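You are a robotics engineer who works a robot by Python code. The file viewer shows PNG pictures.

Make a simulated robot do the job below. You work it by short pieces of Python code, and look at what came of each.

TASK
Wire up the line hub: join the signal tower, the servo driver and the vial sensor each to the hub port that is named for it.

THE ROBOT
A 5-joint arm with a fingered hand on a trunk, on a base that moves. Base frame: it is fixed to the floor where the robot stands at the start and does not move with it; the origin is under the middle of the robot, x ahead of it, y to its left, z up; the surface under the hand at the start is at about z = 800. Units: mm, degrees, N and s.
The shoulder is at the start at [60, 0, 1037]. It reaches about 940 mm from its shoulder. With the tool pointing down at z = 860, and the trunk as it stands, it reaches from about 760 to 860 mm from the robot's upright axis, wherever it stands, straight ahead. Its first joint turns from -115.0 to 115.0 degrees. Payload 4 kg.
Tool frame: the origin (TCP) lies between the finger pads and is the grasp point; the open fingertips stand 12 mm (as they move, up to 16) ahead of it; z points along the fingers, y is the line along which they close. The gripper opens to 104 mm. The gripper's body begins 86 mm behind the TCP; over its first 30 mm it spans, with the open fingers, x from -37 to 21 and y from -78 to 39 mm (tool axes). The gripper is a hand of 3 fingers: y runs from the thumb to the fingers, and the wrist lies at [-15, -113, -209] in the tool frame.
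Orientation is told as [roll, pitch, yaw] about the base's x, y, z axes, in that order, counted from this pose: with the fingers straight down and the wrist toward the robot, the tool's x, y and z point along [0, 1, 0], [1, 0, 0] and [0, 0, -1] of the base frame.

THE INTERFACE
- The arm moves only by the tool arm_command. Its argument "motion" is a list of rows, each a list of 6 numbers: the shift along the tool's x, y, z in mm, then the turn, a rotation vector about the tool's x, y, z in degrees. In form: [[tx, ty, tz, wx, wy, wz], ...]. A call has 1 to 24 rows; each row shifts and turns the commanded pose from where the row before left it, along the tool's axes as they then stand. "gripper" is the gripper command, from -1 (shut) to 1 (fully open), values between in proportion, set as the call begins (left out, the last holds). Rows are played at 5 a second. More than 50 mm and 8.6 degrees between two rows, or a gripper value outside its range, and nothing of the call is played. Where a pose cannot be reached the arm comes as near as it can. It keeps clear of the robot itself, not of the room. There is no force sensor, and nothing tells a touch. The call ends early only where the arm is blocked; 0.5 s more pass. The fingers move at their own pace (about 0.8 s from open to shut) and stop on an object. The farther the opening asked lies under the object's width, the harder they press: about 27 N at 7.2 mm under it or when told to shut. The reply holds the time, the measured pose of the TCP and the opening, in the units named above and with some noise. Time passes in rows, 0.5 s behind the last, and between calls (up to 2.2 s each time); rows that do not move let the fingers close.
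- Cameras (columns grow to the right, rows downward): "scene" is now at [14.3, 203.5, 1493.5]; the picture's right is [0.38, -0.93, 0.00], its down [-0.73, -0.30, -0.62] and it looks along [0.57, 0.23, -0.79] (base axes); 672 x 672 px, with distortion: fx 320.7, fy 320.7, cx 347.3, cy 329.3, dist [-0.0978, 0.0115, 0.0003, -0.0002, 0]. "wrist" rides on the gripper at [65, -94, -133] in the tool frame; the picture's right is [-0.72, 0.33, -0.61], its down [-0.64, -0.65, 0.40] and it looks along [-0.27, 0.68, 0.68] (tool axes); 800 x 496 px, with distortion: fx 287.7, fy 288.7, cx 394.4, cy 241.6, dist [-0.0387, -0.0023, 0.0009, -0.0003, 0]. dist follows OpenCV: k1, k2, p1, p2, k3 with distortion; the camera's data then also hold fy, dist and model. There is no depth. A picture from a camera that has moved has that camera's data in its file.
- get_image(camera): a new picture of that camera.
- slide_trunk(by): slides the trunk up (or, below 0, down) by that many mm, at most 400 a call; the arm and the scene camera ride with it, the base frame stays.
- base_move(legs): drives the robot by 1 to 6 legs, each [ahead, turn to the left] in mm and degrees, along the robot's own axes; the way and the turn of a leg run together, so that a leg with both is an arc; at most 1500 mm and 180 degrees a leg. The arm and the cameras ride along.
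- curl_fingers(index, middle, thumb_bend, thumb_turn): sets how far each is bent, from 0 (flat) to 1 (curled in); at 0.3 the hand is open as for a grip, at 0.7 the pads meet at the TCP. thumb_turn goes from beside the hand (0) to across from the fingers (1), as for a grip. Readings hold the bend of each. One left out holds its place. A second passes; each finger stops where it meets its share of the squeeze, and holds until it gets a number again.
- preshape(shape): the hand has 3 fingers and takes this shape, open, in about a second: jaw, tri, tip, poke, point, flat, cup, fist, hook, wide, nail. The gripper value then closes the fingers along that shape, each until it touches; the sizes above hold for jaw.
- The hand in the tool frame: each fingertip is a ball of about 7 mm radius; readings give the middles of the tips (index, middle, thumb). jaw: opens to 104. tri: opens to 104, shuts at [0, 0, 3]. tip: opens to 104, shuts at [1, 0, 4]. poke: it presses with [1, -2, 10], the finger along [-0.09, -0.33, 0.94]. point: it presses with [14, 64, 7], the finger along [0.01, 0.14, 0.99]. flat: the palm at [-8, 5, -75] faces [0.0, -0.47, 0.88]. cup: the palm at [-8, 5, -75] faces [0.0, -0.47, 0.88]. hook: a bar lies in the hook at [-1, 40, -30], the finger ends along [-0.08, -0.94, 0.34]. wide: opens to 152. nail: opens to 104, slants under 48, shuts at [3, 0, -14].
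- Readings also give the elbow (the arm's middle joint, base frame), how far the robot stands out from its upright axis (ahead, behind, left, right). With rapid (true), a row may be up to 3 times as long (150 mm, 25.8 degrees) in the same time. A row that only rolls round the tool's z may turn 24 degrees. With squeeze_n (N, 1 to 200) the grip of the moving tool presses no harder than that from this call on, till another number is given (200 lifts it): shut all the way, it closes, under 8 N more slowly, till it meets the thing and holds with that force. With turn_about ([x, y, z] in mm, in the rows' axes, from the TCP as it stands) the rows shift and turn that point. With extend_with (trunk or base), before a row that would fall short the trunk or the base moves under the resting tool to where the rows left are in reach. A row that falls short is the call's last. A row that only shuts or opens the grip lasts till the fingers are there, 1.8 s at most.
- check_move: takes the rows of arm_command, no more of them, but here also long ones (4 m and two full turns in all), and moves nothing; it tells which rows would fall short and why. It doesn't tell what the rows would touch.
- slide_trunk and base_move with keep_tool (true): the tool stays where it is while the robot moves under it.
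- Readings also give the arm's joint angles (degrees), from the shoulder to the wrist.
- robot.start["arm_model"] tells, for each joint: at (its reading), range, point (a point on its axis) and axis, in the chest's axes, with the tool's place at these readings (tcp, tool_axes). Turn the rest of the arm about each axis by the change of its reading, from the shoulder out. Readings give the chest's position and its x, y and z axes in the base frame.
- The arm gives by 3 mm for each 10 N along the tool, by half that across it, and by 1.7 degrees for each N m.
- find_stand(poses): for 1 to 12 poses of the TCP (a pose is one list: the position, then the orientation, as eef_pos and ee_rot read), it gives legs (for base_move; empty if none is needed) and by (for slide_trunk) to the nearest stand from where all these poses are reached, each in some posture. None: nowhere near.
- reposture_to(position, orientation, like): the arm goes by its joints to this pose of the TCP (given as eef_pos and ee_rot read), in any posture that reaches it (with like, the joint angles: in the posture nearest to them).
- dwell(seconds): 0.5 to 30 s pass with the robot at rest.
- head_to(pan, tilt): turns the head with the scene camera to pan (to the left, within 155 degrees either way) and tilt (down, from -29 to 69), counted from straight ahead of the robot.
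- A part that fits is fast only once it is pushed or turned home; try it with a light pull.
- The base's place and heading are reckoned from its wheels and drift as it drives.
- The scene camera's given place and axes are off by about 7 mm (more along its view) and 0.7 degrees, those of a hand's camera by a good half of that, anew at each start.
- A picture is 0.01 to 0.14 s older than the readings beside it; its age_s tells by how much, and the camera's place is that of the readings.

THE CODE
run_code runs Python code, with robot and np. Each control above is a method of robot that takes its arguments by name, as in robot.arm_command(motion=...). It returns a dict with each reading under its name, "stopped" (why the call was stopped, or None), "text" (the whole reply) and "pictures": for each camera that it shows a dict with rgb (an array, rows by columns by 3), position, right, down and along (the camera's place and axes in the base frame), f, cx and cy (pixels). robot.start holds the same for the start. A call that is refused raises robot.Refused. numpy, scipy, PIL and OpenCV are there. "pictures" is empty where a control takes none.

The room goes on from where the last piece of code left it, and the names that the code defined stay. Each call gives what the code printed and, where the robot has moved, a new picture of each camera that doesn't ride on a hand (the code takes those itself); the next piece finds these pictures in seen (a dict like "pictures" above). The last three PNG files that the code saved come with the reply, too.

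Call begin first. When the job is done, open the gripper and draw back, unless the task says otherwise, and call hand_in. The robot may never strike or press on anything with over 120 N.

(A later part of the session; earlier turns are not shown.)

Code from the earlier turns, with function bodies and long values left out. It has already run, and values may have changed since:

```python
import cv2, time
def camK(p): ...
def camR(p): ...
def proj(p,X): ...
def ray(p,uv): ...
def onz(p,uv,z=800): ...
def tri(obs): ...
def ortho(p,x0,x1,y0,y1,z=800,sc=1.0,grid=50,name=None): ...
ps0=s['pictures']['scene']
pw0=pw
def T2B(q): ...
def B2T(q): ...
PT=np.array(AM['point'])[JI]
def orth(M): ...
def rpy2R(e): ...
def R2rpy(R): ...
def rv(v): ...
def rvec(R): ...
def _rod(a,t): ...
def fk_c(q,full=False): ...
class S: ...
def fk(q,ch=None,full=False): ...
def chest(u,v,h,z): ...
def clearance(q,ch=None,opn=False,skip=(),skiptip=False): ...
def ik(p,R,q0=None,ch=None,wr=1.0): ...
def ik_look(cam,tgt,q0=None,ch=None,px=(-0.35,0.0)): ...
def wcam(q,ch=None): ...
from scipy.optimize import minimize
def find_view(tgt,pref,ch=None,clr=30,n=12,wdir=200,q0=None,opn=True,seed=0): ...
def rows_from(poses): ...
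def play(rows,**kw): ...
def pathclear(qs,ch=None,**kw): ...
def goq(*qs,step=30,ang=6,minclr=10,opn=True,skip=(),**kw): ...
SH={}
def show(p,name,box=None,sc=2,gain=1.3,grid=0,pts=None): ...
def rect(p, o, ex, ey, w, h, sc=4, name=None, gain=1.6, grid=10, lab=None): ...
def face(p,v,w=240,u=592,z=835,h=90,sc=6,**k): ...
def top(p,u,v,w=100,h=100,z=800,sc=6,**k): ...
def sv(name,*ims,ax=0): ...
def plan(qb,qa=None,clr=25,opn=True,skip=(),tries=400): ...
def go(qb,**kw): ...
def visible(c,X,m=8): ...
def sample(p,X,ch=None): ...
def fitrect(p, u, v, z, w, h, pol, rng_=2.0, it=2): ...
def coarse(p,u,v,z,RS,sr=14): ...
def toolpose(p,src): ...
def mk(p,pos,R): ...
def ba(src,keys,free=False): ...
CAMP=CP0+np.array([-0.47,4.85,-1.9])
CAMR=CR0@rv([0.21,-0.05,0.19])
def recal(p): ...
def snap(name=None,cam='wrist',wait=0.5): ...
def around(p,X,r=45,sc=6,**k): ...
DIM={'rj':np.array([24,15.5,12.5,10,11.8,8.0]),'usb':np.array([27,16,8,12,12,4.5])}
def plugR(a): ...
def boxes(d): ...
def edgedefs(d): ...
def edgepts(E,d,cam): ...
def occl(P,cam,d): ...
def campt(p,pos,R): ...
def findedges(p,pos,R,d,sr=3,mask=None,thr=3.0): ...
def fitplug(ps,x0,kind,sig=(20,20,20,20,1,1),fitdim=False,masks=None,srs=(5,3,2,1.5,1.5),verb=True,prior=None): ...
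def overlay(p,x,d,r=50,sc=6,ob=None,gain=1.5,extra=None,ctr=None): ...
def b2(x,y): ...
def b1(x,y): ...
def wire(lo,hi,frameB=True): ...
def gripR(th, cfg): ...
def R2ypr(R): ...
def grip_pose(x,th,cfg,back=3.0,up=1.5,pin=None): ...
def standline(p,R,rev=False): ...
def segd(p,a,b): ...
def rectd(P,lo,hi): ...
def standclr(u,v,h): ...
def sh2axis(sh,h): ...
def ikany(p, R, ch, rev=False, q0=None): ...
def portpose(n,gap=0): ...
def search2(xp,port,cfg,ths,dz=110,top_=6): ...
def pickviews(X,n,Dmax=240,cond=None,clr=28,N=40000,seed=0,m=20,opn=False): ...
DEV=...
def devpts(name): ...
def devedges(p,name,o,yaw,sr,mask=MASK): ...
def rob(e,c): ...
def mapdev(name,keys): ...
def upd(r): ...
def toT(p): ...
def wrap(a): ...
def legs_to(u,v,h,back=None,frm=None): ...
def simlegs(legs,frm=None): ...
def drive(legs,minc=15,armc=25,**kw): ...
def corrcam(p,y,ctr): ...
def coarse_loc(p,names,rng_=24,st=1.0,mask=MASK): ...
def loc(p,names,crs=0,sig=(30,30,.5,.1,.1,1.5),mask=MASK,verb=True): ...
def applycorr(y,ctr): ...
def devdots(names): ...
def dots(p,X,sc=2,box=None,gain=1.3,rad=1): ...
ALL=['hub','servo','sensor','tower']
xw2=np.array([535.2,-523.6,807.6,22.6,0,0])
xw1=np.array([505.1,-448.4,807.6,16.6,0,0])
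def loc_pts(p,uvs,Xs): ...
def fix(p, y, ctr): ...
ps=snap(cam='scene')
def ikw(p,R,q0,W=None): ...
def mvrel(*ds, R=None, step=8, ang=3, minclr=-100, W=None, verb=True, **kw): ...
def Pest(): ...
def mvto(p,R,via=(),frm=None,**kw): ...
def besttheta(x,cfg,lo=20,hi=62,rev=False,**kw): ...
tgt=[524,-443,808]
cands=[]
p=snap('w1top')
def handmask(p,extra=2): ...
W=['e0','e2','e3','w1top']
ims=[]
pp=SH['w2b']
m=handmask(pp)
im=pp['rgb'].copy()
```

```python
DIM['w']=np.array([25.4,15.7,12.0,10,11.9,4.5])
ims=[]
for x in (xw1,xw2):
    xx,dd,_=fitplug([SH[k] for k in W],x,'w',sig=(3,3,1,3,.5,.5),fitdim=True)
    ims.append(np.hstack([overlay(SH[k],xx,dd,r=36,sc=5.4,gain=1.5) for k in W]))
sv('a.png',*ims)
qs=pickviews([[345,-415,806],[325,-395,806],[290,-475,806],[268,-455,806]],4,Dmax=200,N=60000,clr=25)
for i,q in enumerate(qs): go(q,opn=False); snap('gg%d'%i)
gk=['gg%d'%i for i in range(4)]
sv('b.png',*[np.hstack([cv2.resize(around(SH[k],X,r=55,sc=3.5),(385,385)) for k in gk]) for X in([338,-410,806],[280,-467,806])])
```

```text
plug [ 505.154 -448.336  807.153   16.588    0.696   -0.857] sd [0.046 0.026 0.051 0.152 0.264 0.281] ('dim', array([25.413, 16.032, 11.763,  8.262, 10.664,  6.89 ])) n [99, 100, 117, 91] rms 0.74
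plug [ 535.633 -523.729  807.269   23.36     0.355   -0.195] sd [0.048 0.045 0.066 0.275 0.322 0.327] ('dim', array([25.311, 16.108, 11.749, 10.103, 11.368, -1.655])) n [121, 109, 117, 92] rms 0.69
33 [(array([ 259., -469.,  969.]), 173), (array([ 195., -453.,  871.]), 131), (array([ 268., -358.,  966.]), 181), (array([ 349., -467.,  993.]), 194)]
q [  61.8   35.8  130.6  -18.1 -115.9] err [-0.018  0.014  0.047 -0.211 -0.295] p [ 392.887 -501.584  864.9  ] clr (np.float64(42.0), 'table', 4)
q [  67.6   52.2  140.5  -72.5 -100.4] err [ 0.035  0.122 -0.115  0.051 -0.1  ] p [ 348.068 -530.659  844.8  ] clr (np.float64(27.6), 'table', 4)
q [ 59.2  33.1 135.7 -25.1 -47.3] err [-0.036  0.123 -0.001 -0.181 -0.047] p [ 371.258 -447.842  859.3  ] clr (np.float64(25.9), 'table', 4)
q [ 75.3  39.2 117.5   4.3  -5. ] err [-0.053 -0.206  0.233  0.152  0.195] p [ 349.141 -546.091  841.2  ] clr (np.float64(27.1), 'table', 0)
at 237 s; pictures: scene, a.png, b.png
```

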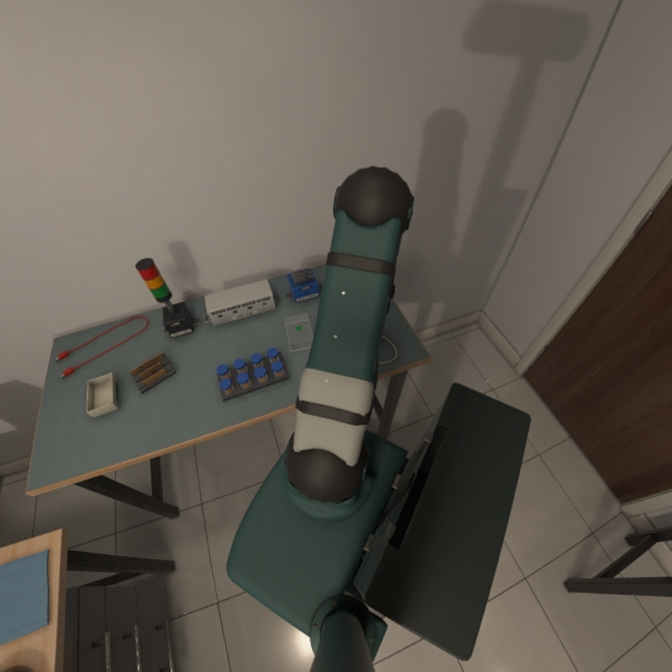

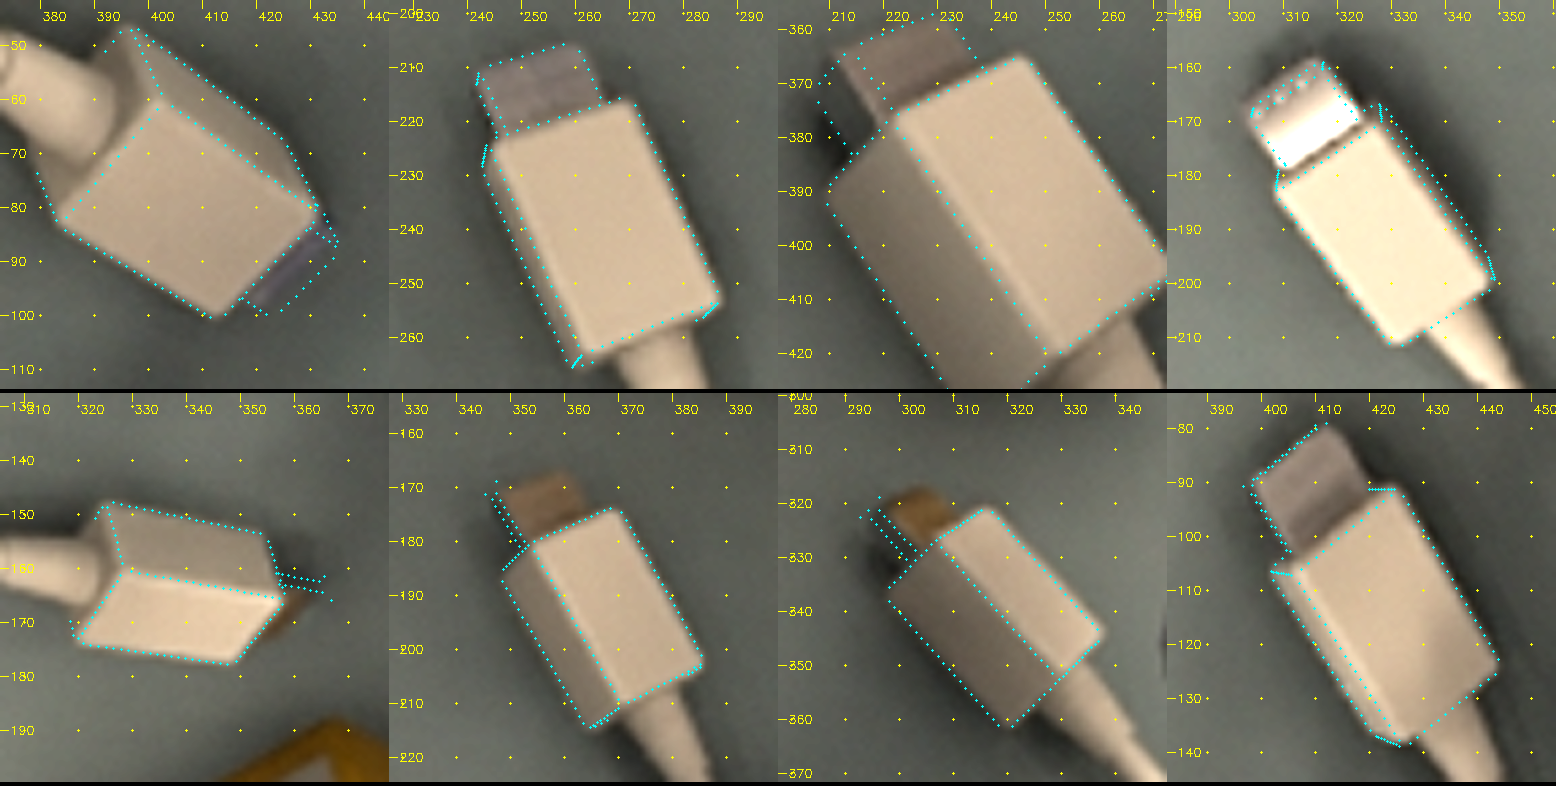

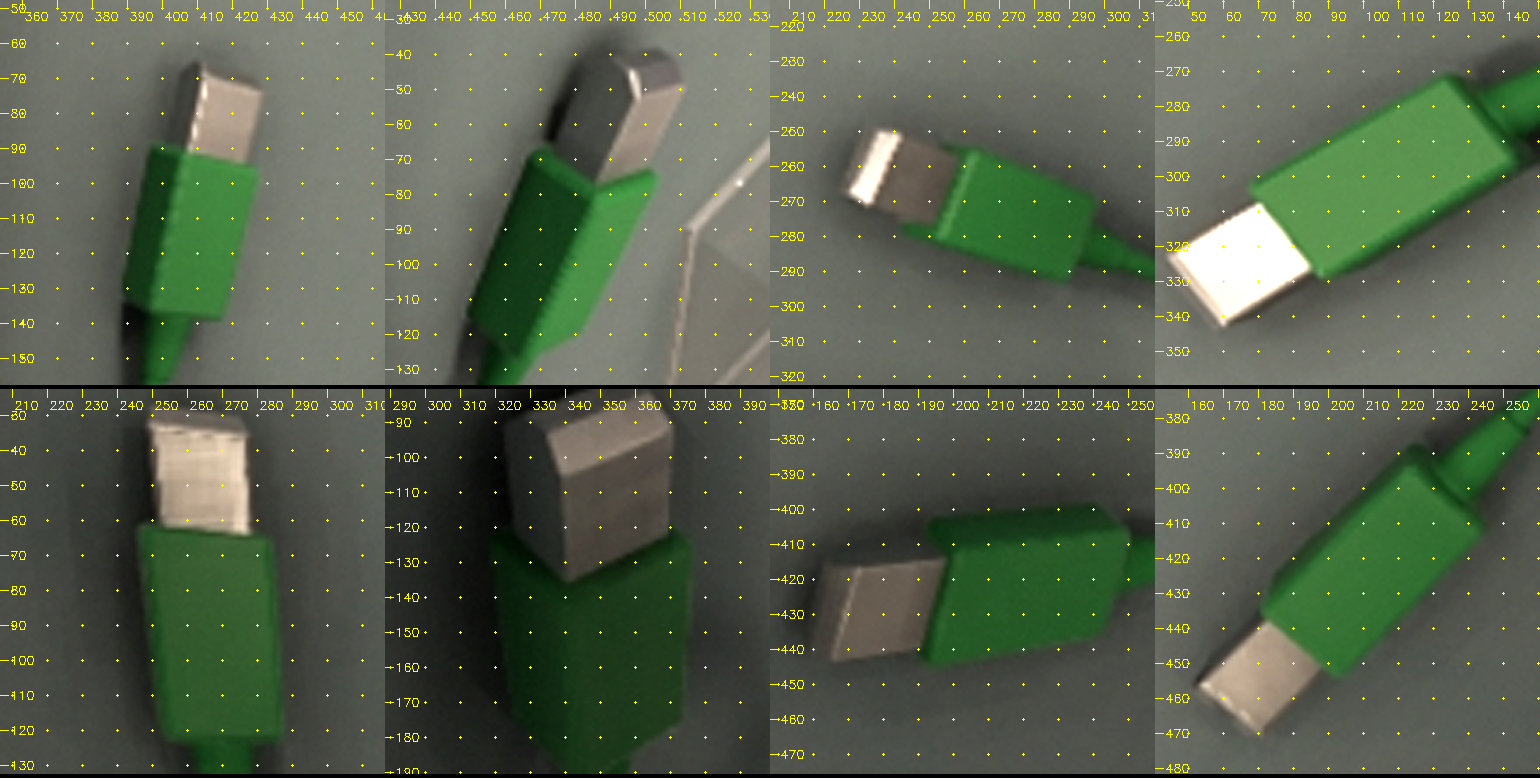

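```python
DIM['g']=DIM['r'].copy()
xg2,dg,_=fitplug([SH[k] for k in gk],[286,-472,807.6,139,0,0],'g',fitdim=True,sig=(20,20,20,20,1,1))
print(onz(SH['gg0'],[(413,116),(418,70)],813))
xg1,dg1,_=fitplug([SH[k] for k in gk],[344,-414,807.6,137,0,0],'g',fitdim=True,sig=(20,20,20,20,1,1),srs=(8,5,3,2,1.5,1.5))
sv('b.png',*[np.hstack([cv2.resize(overlay(SH[k],x,d,r=55,sc=3.5),(385,385)) for k in gk]) for x,d in((xg1,dg1),(xg2,dg))])
xw1=np.array([505.0,-448.35,807.4,16.7,0,0]); xw2=np.array([535.5,-523.7,807.4,23,0,0])
print('W1'); search2(xw1,'hSERVO','A',(45,50,55))
print('W2'); search2(xw2,'servo','A',(40,45,50))
```

```text
plug [ 285.009 -470.468  807.11   139.05     0.756   -0.667] sd [0.033 0.031 0.049 0.101 0.183 0.354] ('dim', array([26.327, 15.209, 12.752, 10.785, 12.394,  7.383])) n [87, 140, 145, 84] rms 0.74
[[ 342.319 -414.074  813.   ]
 [ 323.378 -399.246  813.   ]]
plug [ 341.861 -415.264  806.783  133.151    0.419    0.508] sd [0.029 0.028 0.041 0.104 0.17  0.307] ('dim', array([25.604, 15.629, 12.657, 11.435, 10.296,  9.267])) n [139, 148, 123, 103] rms 0.75
W1
th 55 A1 [-139. -247.] A2 [87. 30.] h 51 L 358 clr 55 (440, 360)
     (array([ 77.,  65., 102., -50.,  67.]), np.float64(0.0), array([ 0., -0.,  0.]), (np.float64(13.9), 'table', 6))
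     (array([ 93.,  56., 121., -60.,  67.]), np.float64(0.0), array([-0.,  0., -0.]), (np.float64(21.9), 'clear', 7))
th 55 A1 [-142. -245.] A2 [100.  19.] h 48 L 358 clr 55 (440, 340)
     (array([ 74.,  65., 102., -50.,  67.]), np.float64(0.0), array([ 0., -0.,  0.]), (np.float64(13.9), 'table', 6))
     (array([ 90.,  56., 124., -63.,  67.]), np.float64(0.0), array([-0.,  0., -0.]), (np.float64(21.9), 'clear', 7))
th 50 A1 [-123. -231.] A2 [105.  40.] h 50 L 354 clr 45 (440, 360)
     (array([ 78.,  62., 104., -45.,  63.]), np.float64(0.0), array([ 0., -0.,  0.]), (np.float64(16.8), 'table', 6))
     (array([ 94.,  53., 122., -55.,  63.]), np.float64(0.0), array([-0.,  0., -0.]), (np.float64(26.2), 'clear', 6))
th 50 A1 [-146. -217.] A2 [115.  30.] h 43 L 359 clr 50 (460, 340)
     (array([ 71.,  64.,  99., -42.,  63.]), np.float64(0.0), array([ 0., -0.,  0.]), (np.float64(16.8), 'table', 6))
     (array([ 88.,  53., 126., -58.,  63.]), np.float64(0.0), array([-0.,  0., -0.]), (np.float64(26.2), 'clear', 6))
th 45 A1 [-124. -199.] A2 [124.  53.] h 45 L 353 clr 32 (460, 360)
     (array([ 76.,  61., 101., -38.,  59.]), np.float64(0.0), array([ 0., -0.,  0.]), (np.float64(19.5), 'table', 6))
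     (array([ 92.,  51., 123., -50.,  59.]), np.float64(0.0), array([-0.,  0., -0.]), (np.float64(28.6), 'hub', 6))
th 45 A1 [-146. -184.] A2 [133.  43.] h 39 L 360 clr 41 (480, 340)
     (array([ 69.,  63.,  96., -35.,  59.]), np.float64(0.0), array([ 0., -0.,  0.]), (np.float64(19.5), 'table', 6))
     (array([ 86.,  50., 127., -53.,  59.]), np.float64(0.0), array([ 0., -0.,  0.]), (np.float64(28.6), 'hub', 6))
W2
th 50 A1 [-136. -366.] A2 [ 91. -89.] h 51 L 358 clr 57 (460, 380)
     (array([ 72.,  64.,  99., -42.,  63.]), np.float64(0.0), array([ 0., -0.,  0.]), (np.float64(16.8), 'table', 6))
     (array([ 95.,  54., 118., -52.,  63.]), np.float64(0.0), array([-0.,  0., -0.]), (np.float64(28.6), 'clear', 2))
th 50 A1 [-155. -358.] A2 [ 77. -76.] h 51 L 366 clr 71 (480, 400)
     (array([ 72.,  65.,  95., -39.,  63.]), np.float64(0.0), array([ 0., -0.,  0.]), (np.float64(16.8), 'table', 6))
     (array([ 95.,  55., 115., -49.,  63.]), np.float64(0.0), array([-0.,  0., -0.]), (np.float64(28.6), 'clear', 2))
th 45 A1 [-159. -325.] A2 [ 96. -61.] h 46 L 367 clr 62 (500, 400)
     (array([ 70.,  65.,  92., -32.,  59.]), np.float64(0.0), array([ 0., -0.,  0.]), (np.float64(19.5), 'table', 6))
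     (array([ 92.,  53., 116., -44.,  59.]), np.float64(0.0), array([-0.,  0., -0.]), (np.float64(28.6), 'servo', 6))
th 45 A1 [-177. -317.] A2 [ 83. -47.] h 46 L 375 clr 75 (520, 420)
     (array([ 70.,  66.,  87., -29.,  59.]), np.float64(0.0), array([ 0., -0.,  0.]), (np.float64(19.5), 'table', 6))
     (array([ 93.,  54., 112., -41.,  59.]), np.float64(0.0), array([-0.,  0., -0.]), (np.float64(28.6), 'servo', 6))
th 40 A1 [-156. -288.] A2 [109. -32.] h 44 L 368 clr 54 (520, 420)
     (array([ 71.,  64.,  88., -25.,  54.]), np.float64(0.0), array([ 0., -0.,  0.]), (np.float64(22.0), 'table', 6))
     (array([ 93.,  52., 113., -37.,  54.]), np.float64(0.0), array([-0.,  0., -0.]), (np.float64(26.2), 'servo', 6))
th 40 A1 [-176. -277.] A2 [107. -29.] h 41 L 376 clr 63 (540, 420)
     (array([ 68.,  66.,  83., -21.,  54.]), np.float64(0.0), array([ 0., -0.,  0.]), (np.float64(22.0), 'table', 6))
     (array([ 90.,  52., 113., -37.,  54.]), np.float64(0.0), array([-0.,  0., -0.]), (np.float64(26.2), 'servo', 6))
at 237 s; pictures: b.png
```

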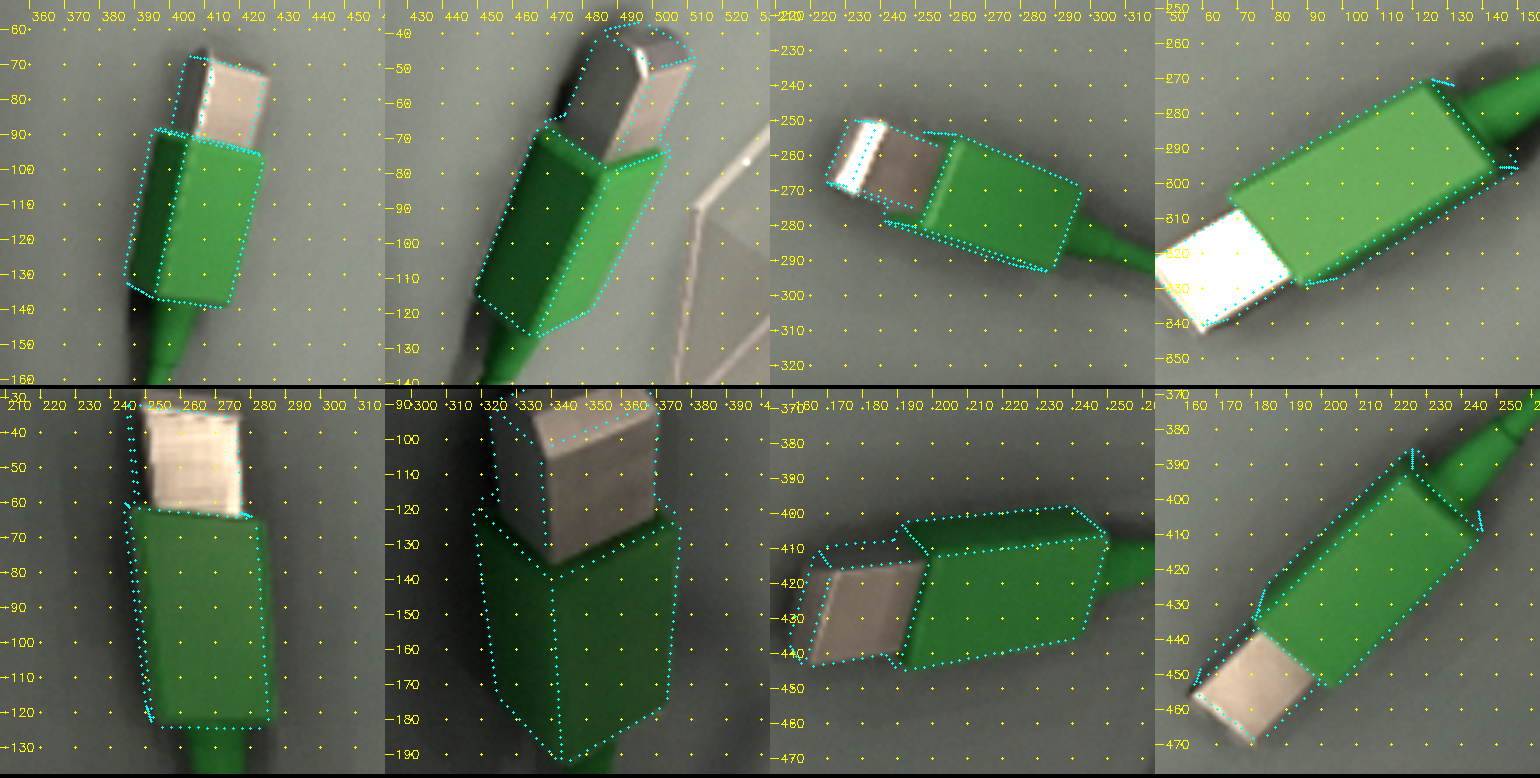

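```python
print('feet',onz(ps,[(177,513),(174,566),(174,672),(166,640),(568,583)],0).round())
ref=toT(dict(ps0)); REFIM=None
def sortho(p,z=840,sc=0.5): return cv2.cvtColor(rect(p,[640,-250,z],[0,-1,0],[1,0,0],900,300,sc,grid=0,gain=1),cv2.COLOR_RGB2BGR)
def locscene(p,rng_=60,yr=5,verb=True):
    # grid search of (du,dv,yaw) on colour contrasts of the device faces and tops
    g=cv2.GaussianBlur(p['rgb'].astype(np.float32),(0,0),0.6); A=[];B=[];C=[]
    for n in ALL:
        R=rv([0,0,.36])
        for dv,dz,w,h,pol,ch in DEV[n]['R']:
            for a in np.linspace(-w/2+3,w/2-3,max(2,int(w/8))):
                for sg in(1,-1): A.append(DEV[n]['o']+R@[0,dv+a,dz+sg*(h/2+4)]); B.append(DEV[n]['o']+R@[0,dv+a,dz]); C.append(np.array(ch)*pol)
            for sg in(1,-1):
                for _ in range(2): A.append(DEV[n]['o']+R@[0,dv+sg*(w/2+3),dz]); B.append(DEV[n]['o']+R@[0,dv+sg*(w/2-3),dz]); C.append(np.array(ch)*pol)
    A=np.array(A);B=np.array(B);C=np.array(C); ctr=np.array([590,-280,0.]); H,W=g.shape[:2]
    def score(du,dv,yw):
        c=corrcam(p,np.array([du,dv,0,0,0,yw]),ctr); a=proj(c,A);b=proj(c,B); ok=(np.minimum(a,b)>=0).all(1)&(np.maximum(a,b)<[W-1,H-1]).all(1)
        if ok.sum()<5: return 0
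        ga=cv2.remap(g,a[ok,0].astype(np.float32)[None],a[ok,1].astype(np.float32)[None],cv2.INTER_LINEAR)[0]; gb=cv2.remap(g,b[ok,0].astype(np.float32)[None],b[ok,1].astype(np.float32)[None],cv2.INTER_LINEAR)[0]
        return np.clip(((ga-gb)*C[ok]).sum(1),-35,35).sum()
    res=sorted([(score(du,dv,yw),du,dv,yw) for du in np.arange(-rng_,rng_+1,4) for dv in np.arange(-rng_,rng_+1,5) for yw in np.arange(-yr,yr+.1,1)],reverse=True)
    os_=[minimize(lambda x:-score(*x),r[1:],method='Nelder-Mead',options=dict(initial_simplex=np.vstack([r[1:],np.array(r[1:])+np.diag([2,2,.5])]),xatol=.05,fatol=.5)) for r in res[:6]]
    o=min(os_,key=lambda o:o.fun)
    if verb: print('scene loc',o.x,-o.fun,[round(r[0]) for r in res[:3]])
    return np.array([o.x[0],o.x[1],0,0,0,o.x[2]]),ctr
t0=time.time(); y,ctr=locscene(ps); print(time.time()-t0)
go([60,12,130,-15,30],opn=False); print(S.p)
print(legs_to(-197,-174,34.5))
r=drive(legs_to(-197,-174,34.5),armc=60)
upd(robot.head_to(pan=-45,tilt=45)); ps=snap(cam='scene'); y,ctr=locscene(ps); ps=fix(ps,y,ctr)
sv('b.png',dots(ps,devdots(ALL),box=(150,200,550,450),sc=4))
```

```text
feet [[  301.   389.     0.]
 [   90.   429.     0.]
 [ -273.   482.     0.]
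 [ -162.   497.     0.]
 [ -607. -1090.     0.]]
scene loc [-1.165 -1.491  0.969] 4336.087649536133 [4022, 3643, 3532]
3.8302676677703857
q [ 60.1  12.2 130.1 -15.7  30.2] err [ 0.1  0.2  0.1 -0.7  0.2] p [ 475.797 -444.08  1054.3  ] clr (np.float64(27.7), 'table', 0)
[ 475.797 -444.08  1054.3  ]
[[0, np.float64(-92.5439731739595)], [np.float64(-195.3987764712821), 0], [0, np.float64(87.0205034755183)]]
legs [[0.0, -92.5], [-195.4, 0.0], [0.0, 87.0]] base clr 164 arm clr (np.float64(171.2), 'sensor', 0)
stopped None base [-191.818 -172.319   32.756] want [-197.  -174.    34.5]
scene loc [-3.231  3.809  1.69 ] 3339.4126371383663 [3119, 3093, 2886]
base now [-197.826 -191.7     34.378]
at 250 s; pictures: scene, b.png
```

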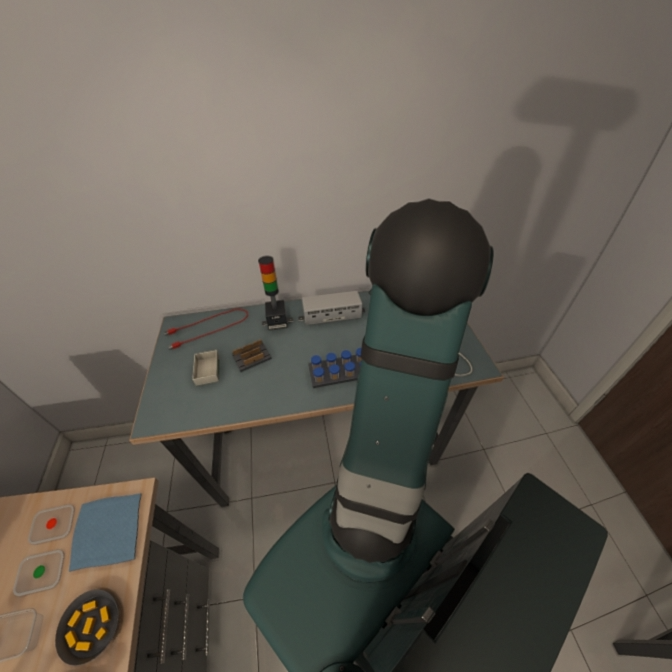

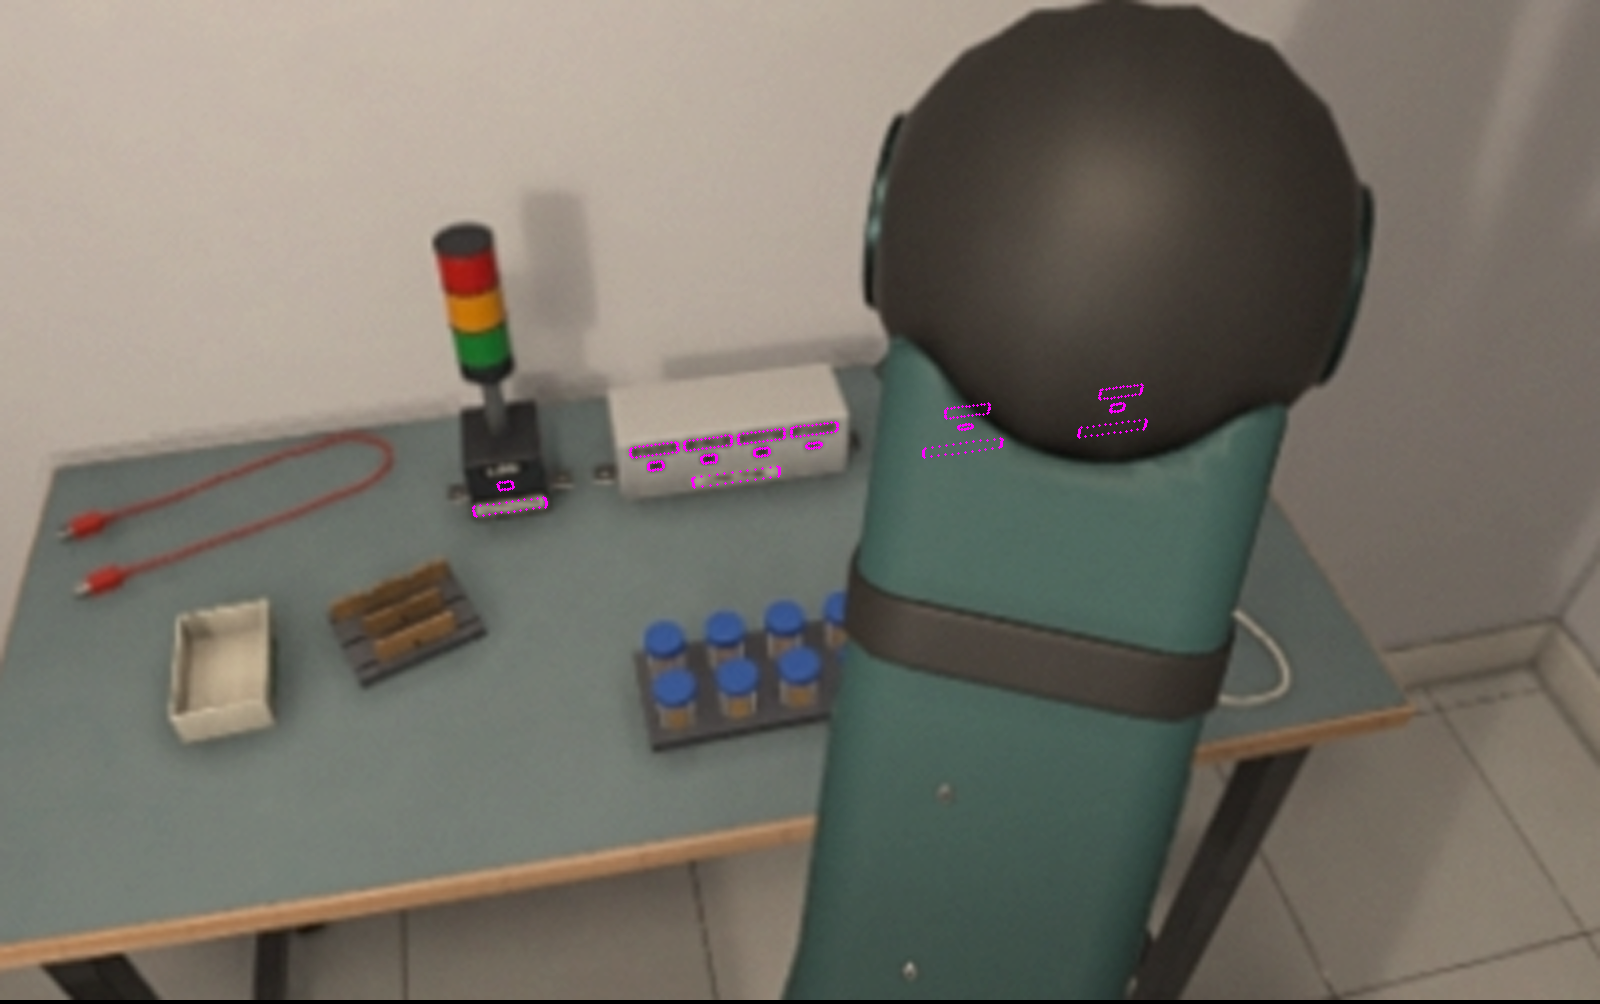

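```python
DIM['w']=np.array([25.4,15.7,12.0,9.8,11.8,4.5])
def chs(): return (S.cp,S.cR)
def wloc(name=None,crs=10,names=ALL,apply=True):
    p=snap(name); c,y,ctr=loc(p,names,crs=crs)
    if apply:
        applycorr(y,ctr)
    if name: SH[name]=c
    return c
th,e=besttheta(xw1,'A'); print(th,e)
pg,Rg=grip_pose(xw1,th,'A',back=3,up=2.8)
q,e,er=ikany(pg+[-20,-5,75],Rg,chs()); print(q,e,er,clearance(q))
go(q,opn=False); c=wloc('w1a',crs=14)
x_,_,_=fitplug([c],xw1,'w',sig=(5,5,.3,5,.3,.3),masks=[handmask(c)])
print(besttheta(xw1,'A'))
sv('a.png',dots(c,devdots(ALL)))
def lineto(port,th,cfg,**kw):
    # how far to drive straight so that the arm's plane suits the port
    w,a=standline(*grip_pose(portpose(port),th,cfg,**kw)); sh=(S.cp+S.cR@PT[1])[:2]; hd=S.cR[:2,0]
    L,d=np.linalg.solve(np.c_[hd,a],w-sh); A=S.base[:2]+hd*L
    return L,d,A,standclr(*A,S.base[2])
print(lineto('hSERVO',besttheta(xw1,'A')[0],'A'))
```

```text
51.25 0.07009181683113752
[ 62.866  55.349  98.342 -33.708  63.635] 0.0007257248422386632 [-0.449  0.244 -0.879] (np.float64(68.0), 'clear', 1)
q [ 62.9  55.1  98.5 -33.3  63.6] err [ 0.034 -0.249  0.158  0.408 -0.035] p [ 478.311 -453.496  888.8  ] clr (np.float64(68.0), 'clear', 1)
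loc [-9.536  5.592 -0.552  0.103  0.109 -1.445] sd [0.13 0.2  0.19 0.05 0.08 0.05] n [50, 100, 105, 0] rms 0.49
base now [-200.528 -169.137   32.939]
plug [ 505.279 -451.13   807.404   21.124    0.015   -0.014] sd [0.444 0.456 0.3   1.753 0.3   0.3  ]  n [23] rms 0.58
(np.float64(47.75), np.float64(0.04082636746338153))
(np.float64(382.9245281017562), np.float64(334.35434718318976), array([120.842,  39.076]), np.float64(46.08658434697736))
at 253 s; pictures: scene, a.png
```

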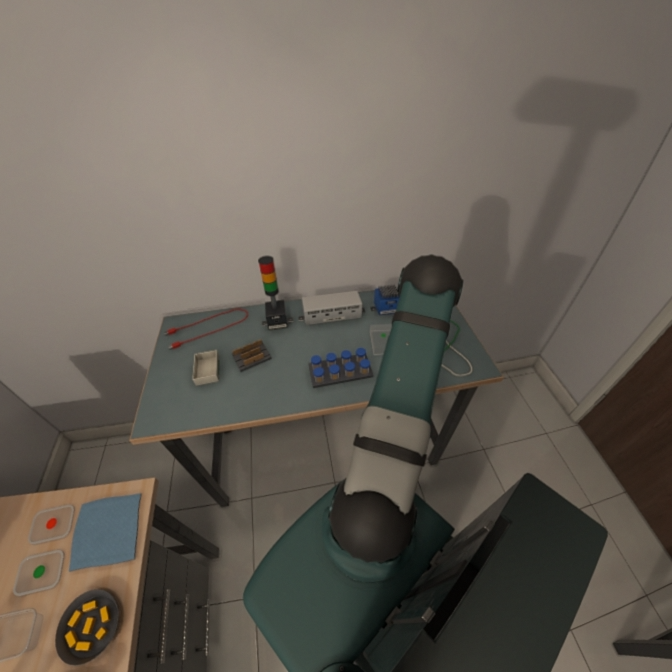

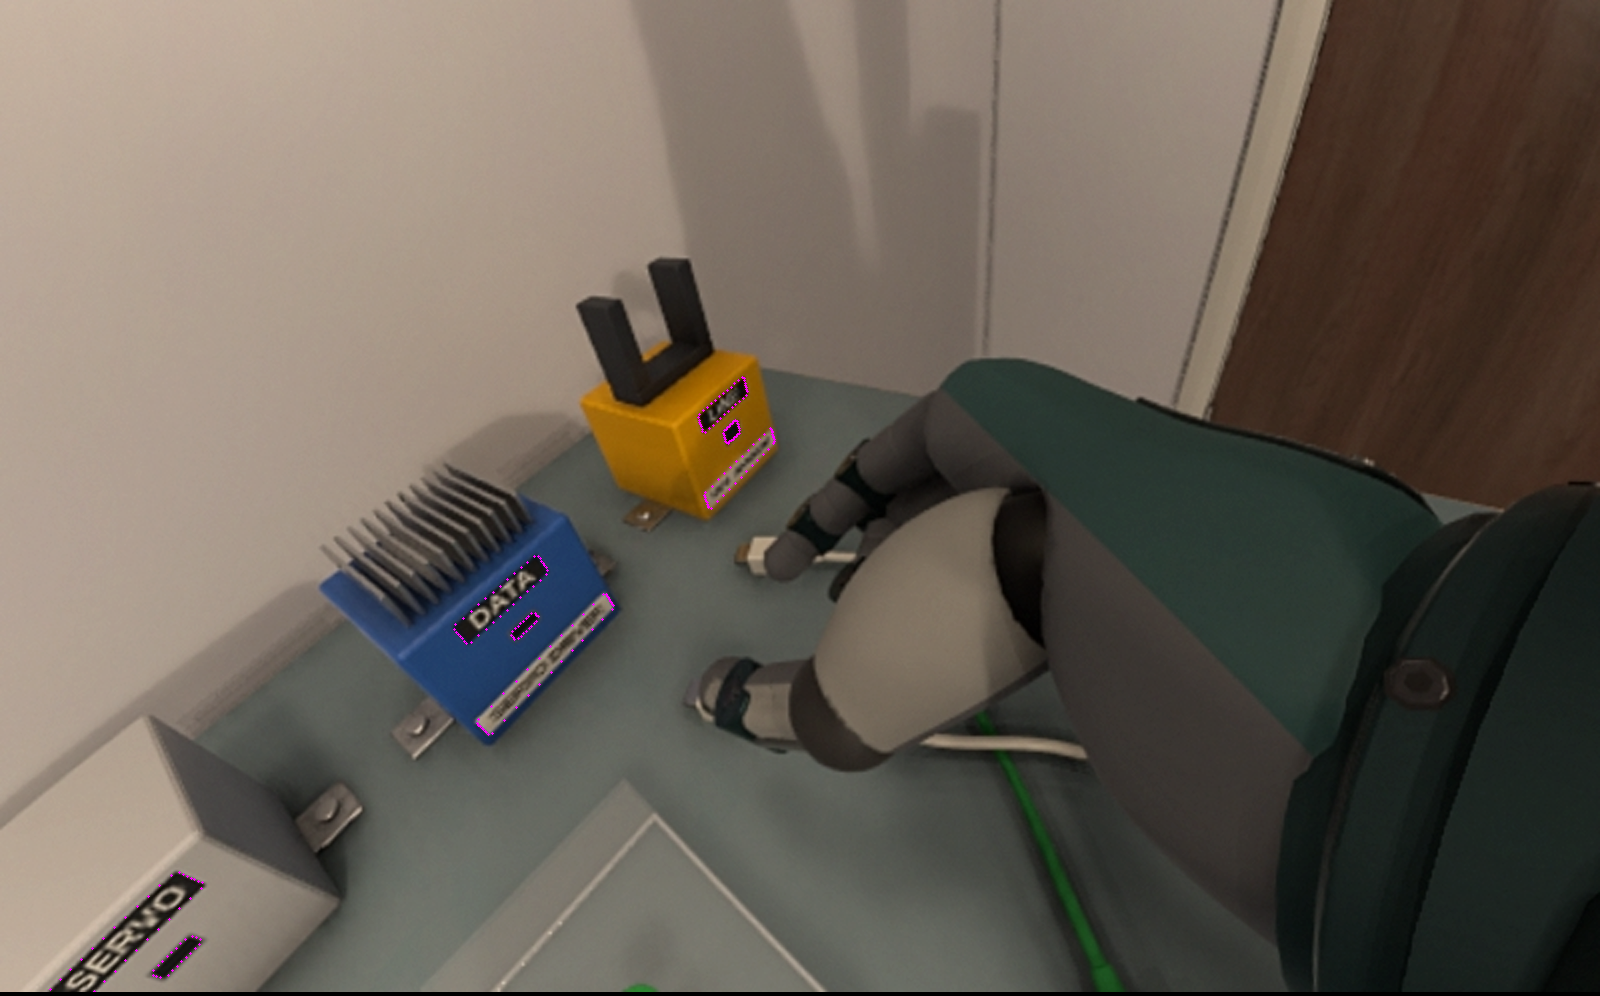

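```python
th=47.75
pg,Rg=grip_pose(xw1,th,'A',back=3,up=2.8)
mvto(pg+[0,0,14],Rg,via=[pg+[-5,-1.5,35]],frm=c,step=14,minclr=12)
c=wloc('w1b',crs=2); print(c['P']-pg,rvec(c['Rt']@Rg.T))
mvto(pg,Rg,frm=c,step=4,minclr=10)
c=wloc('w1c',crs=2); print(c['P']-pg,rvec(c['Rt']@Rg.T),c['tips'])
x_,_,_=fitplug([c],xw1,'w',sig=(5,5,.3,5,.3,.3),masks=[handmask(c)],srs=(2,1.5,1.5))
sv('a.png',overlay(SH['w1b'],xw1,DIM['w'],r=65,sc=6),overlay(c,xw1,DIM['w'],r=65,sc=6),ax=1)
```

```text
mv [ 30.912  -1.425 -61.24 ] rot err [-0.  0. -0.] clr (np.float64(32.6), 'clear', 2) p [ 501.775 -449.012  827.7  ] gap 31.6
loc [ 0.67   0.76  -0.458 -0.034  0.092  0.019] sd [0.1  0.1  0.14 0.04 0.08 0.05] n [12, 100, 106, 0] rms 0.45
base now [-199.895 -168.694   32.958]
[ 1.797  1.056 14.39 ] [-0.219 -0.455  0.017]
mv [ -1.797  -1.056 -14.39 ] rot err [-0.   0.  -0.1] clr (np.float64(19.2), 'table', 6) p [ 498.987 -448.716  812.8  ] gap 31.6
loc [-0.157 -0.226  0.205 -0.001  0.041  0.192] sd [0.19 0.11 0.16 0.05 0.08 0.08] n [0, 100, 105, 0] rms 0.33
base now [-201.048 -171.19    33.151]
[-0.459  0.375  0.408] [-0.038  0.005  0.18 ] [[  0.3  22.7   4.7]
 [ -8.5  -4.6 -46.5]
 [  0.2 -23.9   2.2]]
plug [ 504.547 -448.044  807.688   18.201   -0.047   -0.035] sd [0.181 0.131 0.256 0.391 0.283 0.276]  n [128] rms 0.5
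at 257 s; pictures: scene, a.png
```

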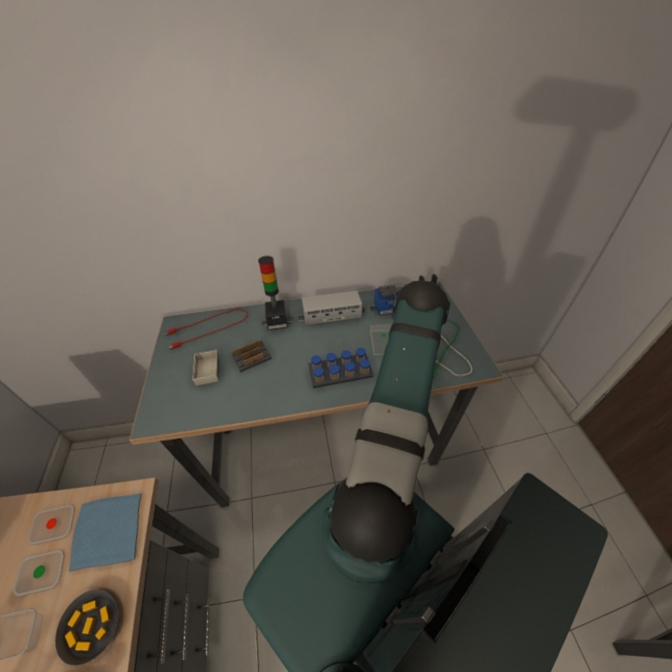

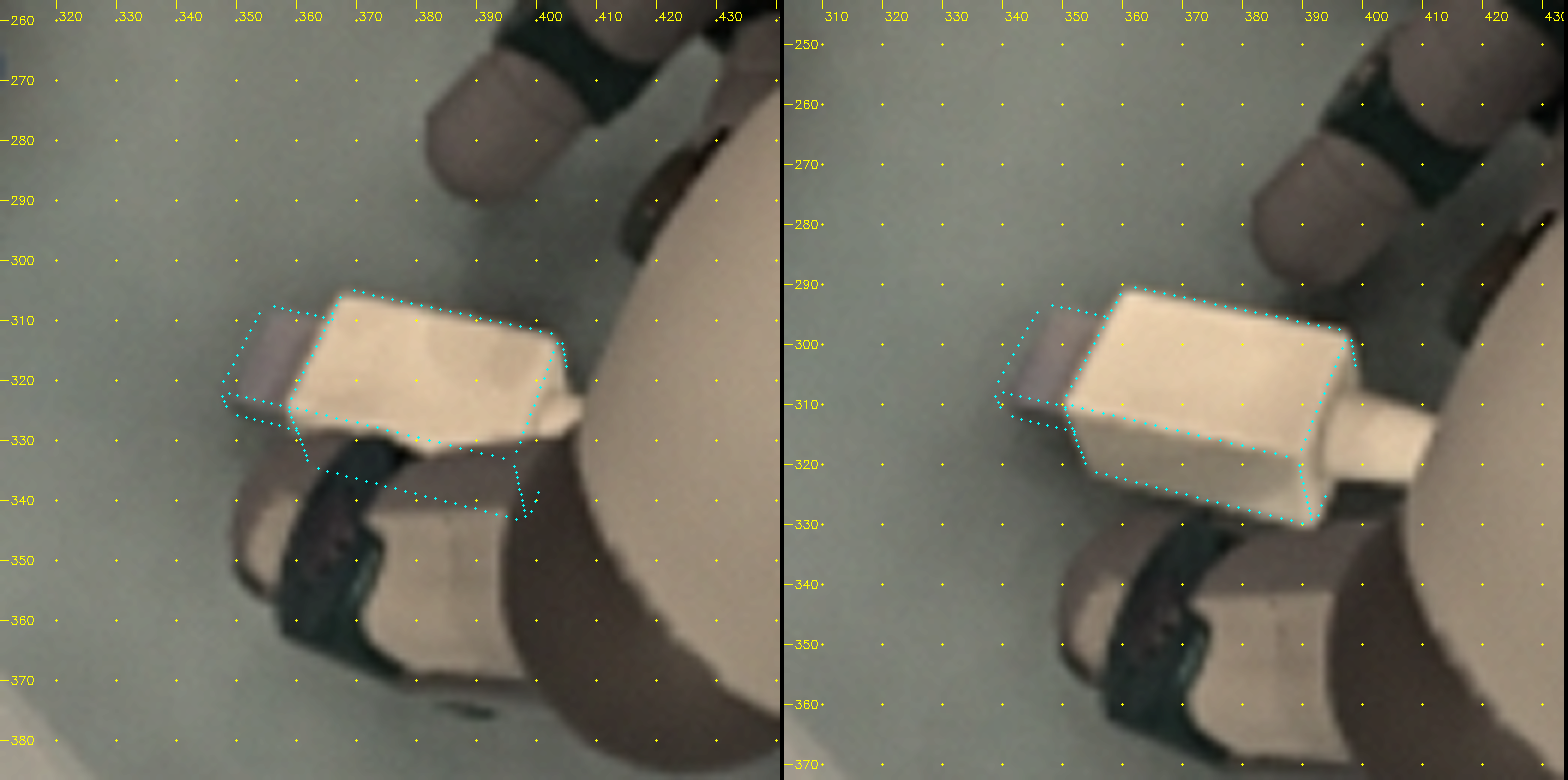

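```python
DIM['w'][3]=8.4
mvrel([0.4,-0.3,-0.9])
def grip(g,n=None,rows=3):
    kw=dict(gripper=g); 
    if n is not None: kw['squeeze_n']=n
    r=upd(robot.arm_command(motion=[[0]*6]*rows,**kw)); print('grip',g,n,'gap',r['finger_gap'],r['fingertips'],r['stopped']); return r
grip(-1,6,rows=8); c1=wloc('w1d',crs=2,apply=False)
x1,_,_=fitplug([c1],xw1,'w',sig=(5,5,.5,5,3,3),masks=[handmask(c1)],srs=(3,2,1.5,1.5))
grip(-1,22,rows=5); c2=wloc('w1e',crs=2,apply=False)
x2,_,_=fitplug([c2],x1,'w',sig=(5,5,.5,5,3,3),masks=[handmask(c2)],srs=(3,2,1.5,1.5))
print(c1['P']-pg,c2['P']-pg)
sv('a.png',overlay(c1,x1,DIM['w'],r=55,sc=7),overlay(c2,x2,DIM['w'],r=55,sc=7),ax=1)
```

```text
mv [ 0.4 -0.3 -0.9] rot err [-0.  0. -0.] clr (np.float64(17.9), 'table', 6) p [ 499.321 -449.819  812.9  ] gap 31.6
grip -1 6 gap 12.3 [[1.0, 12.9, 3.3], [-8.5, -4.2, -52.8], [0.6, -16.3, 2.4]] None
loc [-0.668  0.074 -0.486  0.005  0.069 -0.076] sd [0.19 0.1  0.16 0.05 0.08 0.08] n [0, 100, 105, 0] rms 0.35
plug [ 504.412 -446.915  807.684   18.695   -0.503   -0.841] sd [0.283 0.204 0.397 0.568 0.745 1.034]  n [95] rms 0.41
grip -1 22 gap 12.9 [[1.5, 11.0, 3.2], [-8.3, -3.0, -58.1], [0.7, -15.7, 2.7]] None
loc [-0.538 -0.101 -0.086  0.027  0.042 -0.068] sd [0.19 0.1  0.16 0.05 0.08 0.08] n [0, 100, 106, 0] rms 0.32
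plug [ 504.045 -447.207  807.933   19.608   -0.032   -1.357] sd [0.296 0.212 0.413 0.582 0.763 1.131]  n [93] rms 0.47
[-0.57  -0.223 -1.19 ] [-0.657 -0.36  -1.297]
at 262 s; pictures: scene, a.png
```

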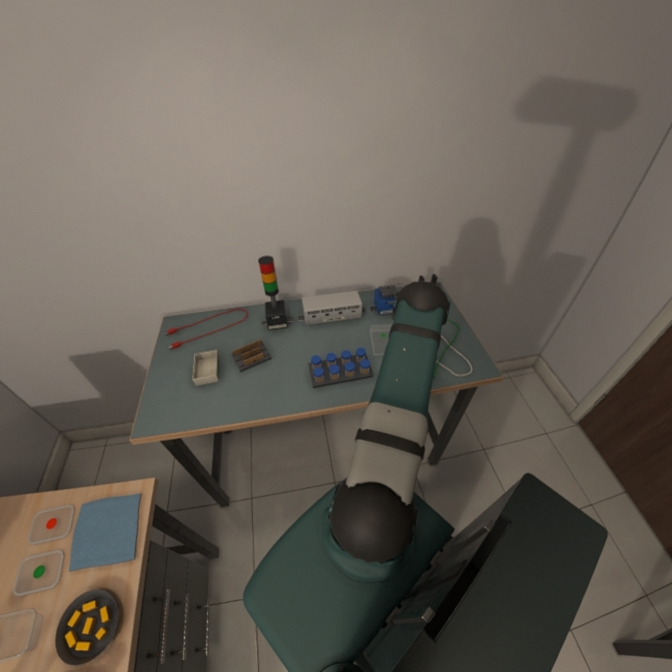

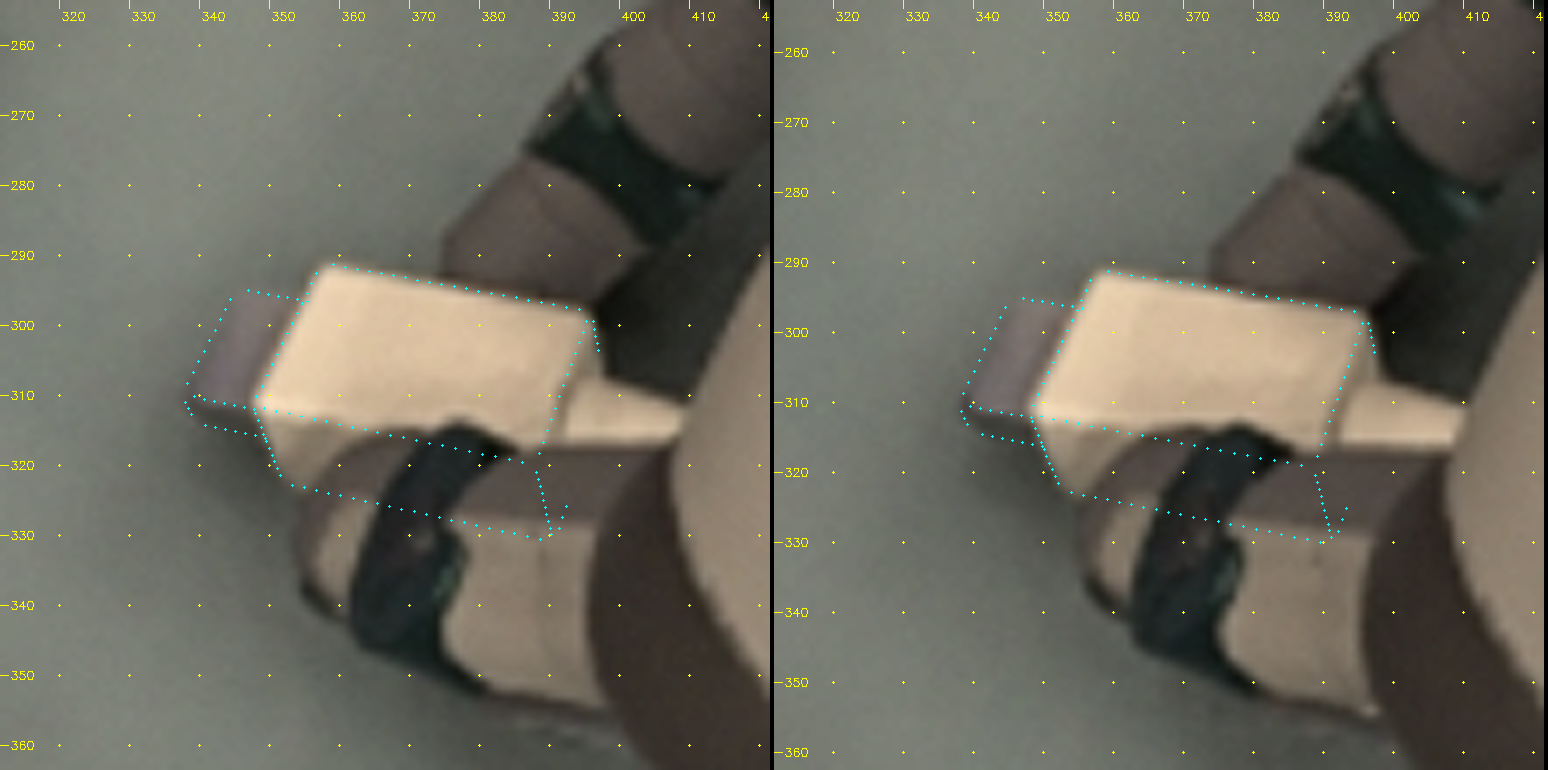

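```python
def setheld(c,x,kind):
    S.Hp=c['Rt'].T@(x[:3]-c['P']); S.HR=c['Rt'].T@plugR(x[3:6]); S.kind=kind
    print('held',S.Hp,'rel to nominal A',R2ypr(gripR(S.th,S.cfg)@S.HR))
def heldx(c): return np.r_[c['P']+c['Rt']@S.Hp,R2ypr(c['Rt']@S.HR)]
def track(c,sig=(.7,.7,.7,3,4,1.5),srs=(3,2,1.5,1.5),update=True):
    x0=heldx(c); x,_,_=fitplug([c],x0,S.kind,sig=sig,masks=[handmask(c)],srs=srs,verb=False)
    tip=lambda x:x[:3]+plugR(x[3:6])@[12.7+10,0,0]
    print('held x',x.round(2),'change',(x-x0).round(2),'tip change',(tip(x)-tip(x0)).round(2))
    if update: S.Hp=c['Rt'].T@(x[:3]-c['P']); S.HR=c['Rt'].T@plugR(x[3:6])
    return x
S.th=th;S.cfg='A'
x2,_,_=fitplug([c2],np.r_[x2[:2],807.4,x2[3],0,0],'w',sig=(5,5,.15,5,.3,.3),masks=[handmask(c2)],srs=(2,1.5,1.5))
setheld(c2,x2,'w')
mvrel([0,0,15],step=4); mvrel([0,0,45],step=8)
c=wloc('w1f',crs=2); x=track(c)
sv('a.png',overlay(c,x,DIM['w'],r=55,sc=7)); show(c,'b.png');
```

```text
plug [ 504.398 -447.45   807.43    19.78    -0.02    -0.032] sd [0.123 0.092 0.145 0.395 0.275 0.292]  n [94] rms 0.48
held [ 0.716 -1.377  7.02 ] rel to nominal A [ 2.914 -0.073  0.003]
mv [ 0.  0. 15.] rot err [ 0. -0.  0.] clr (np.float64(21.2), 'table', 6) p [ 498.955 -450.689  827.2  ] gap 12.9
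mv [ 0.  0. 45.] rot err [ 0. -0.  0.] clr (np.float64(36.7), 'clear', 2) p [ 499.091 -449.492  872.4  ] gap 12.9
loc [-0.41   0.218 -0.436  0.114  0.087 -0.23 ] sd [0.1  0.14 0.16 0.05 0.08 0.05] n [35, 100, 105, 0] rms 0.52
base now [-200.279 -168.247   32.921]
held x [ 504.9  -446.76  866.99   19.78   -1.29   -0.74] change [ 0.29 -0.11 -0.22  0.18 -1.31 -0.8 ] tip change [ 0.26 -0.04  0.3 ]
at 266 s; pictures: scene, a.png, b.png
```

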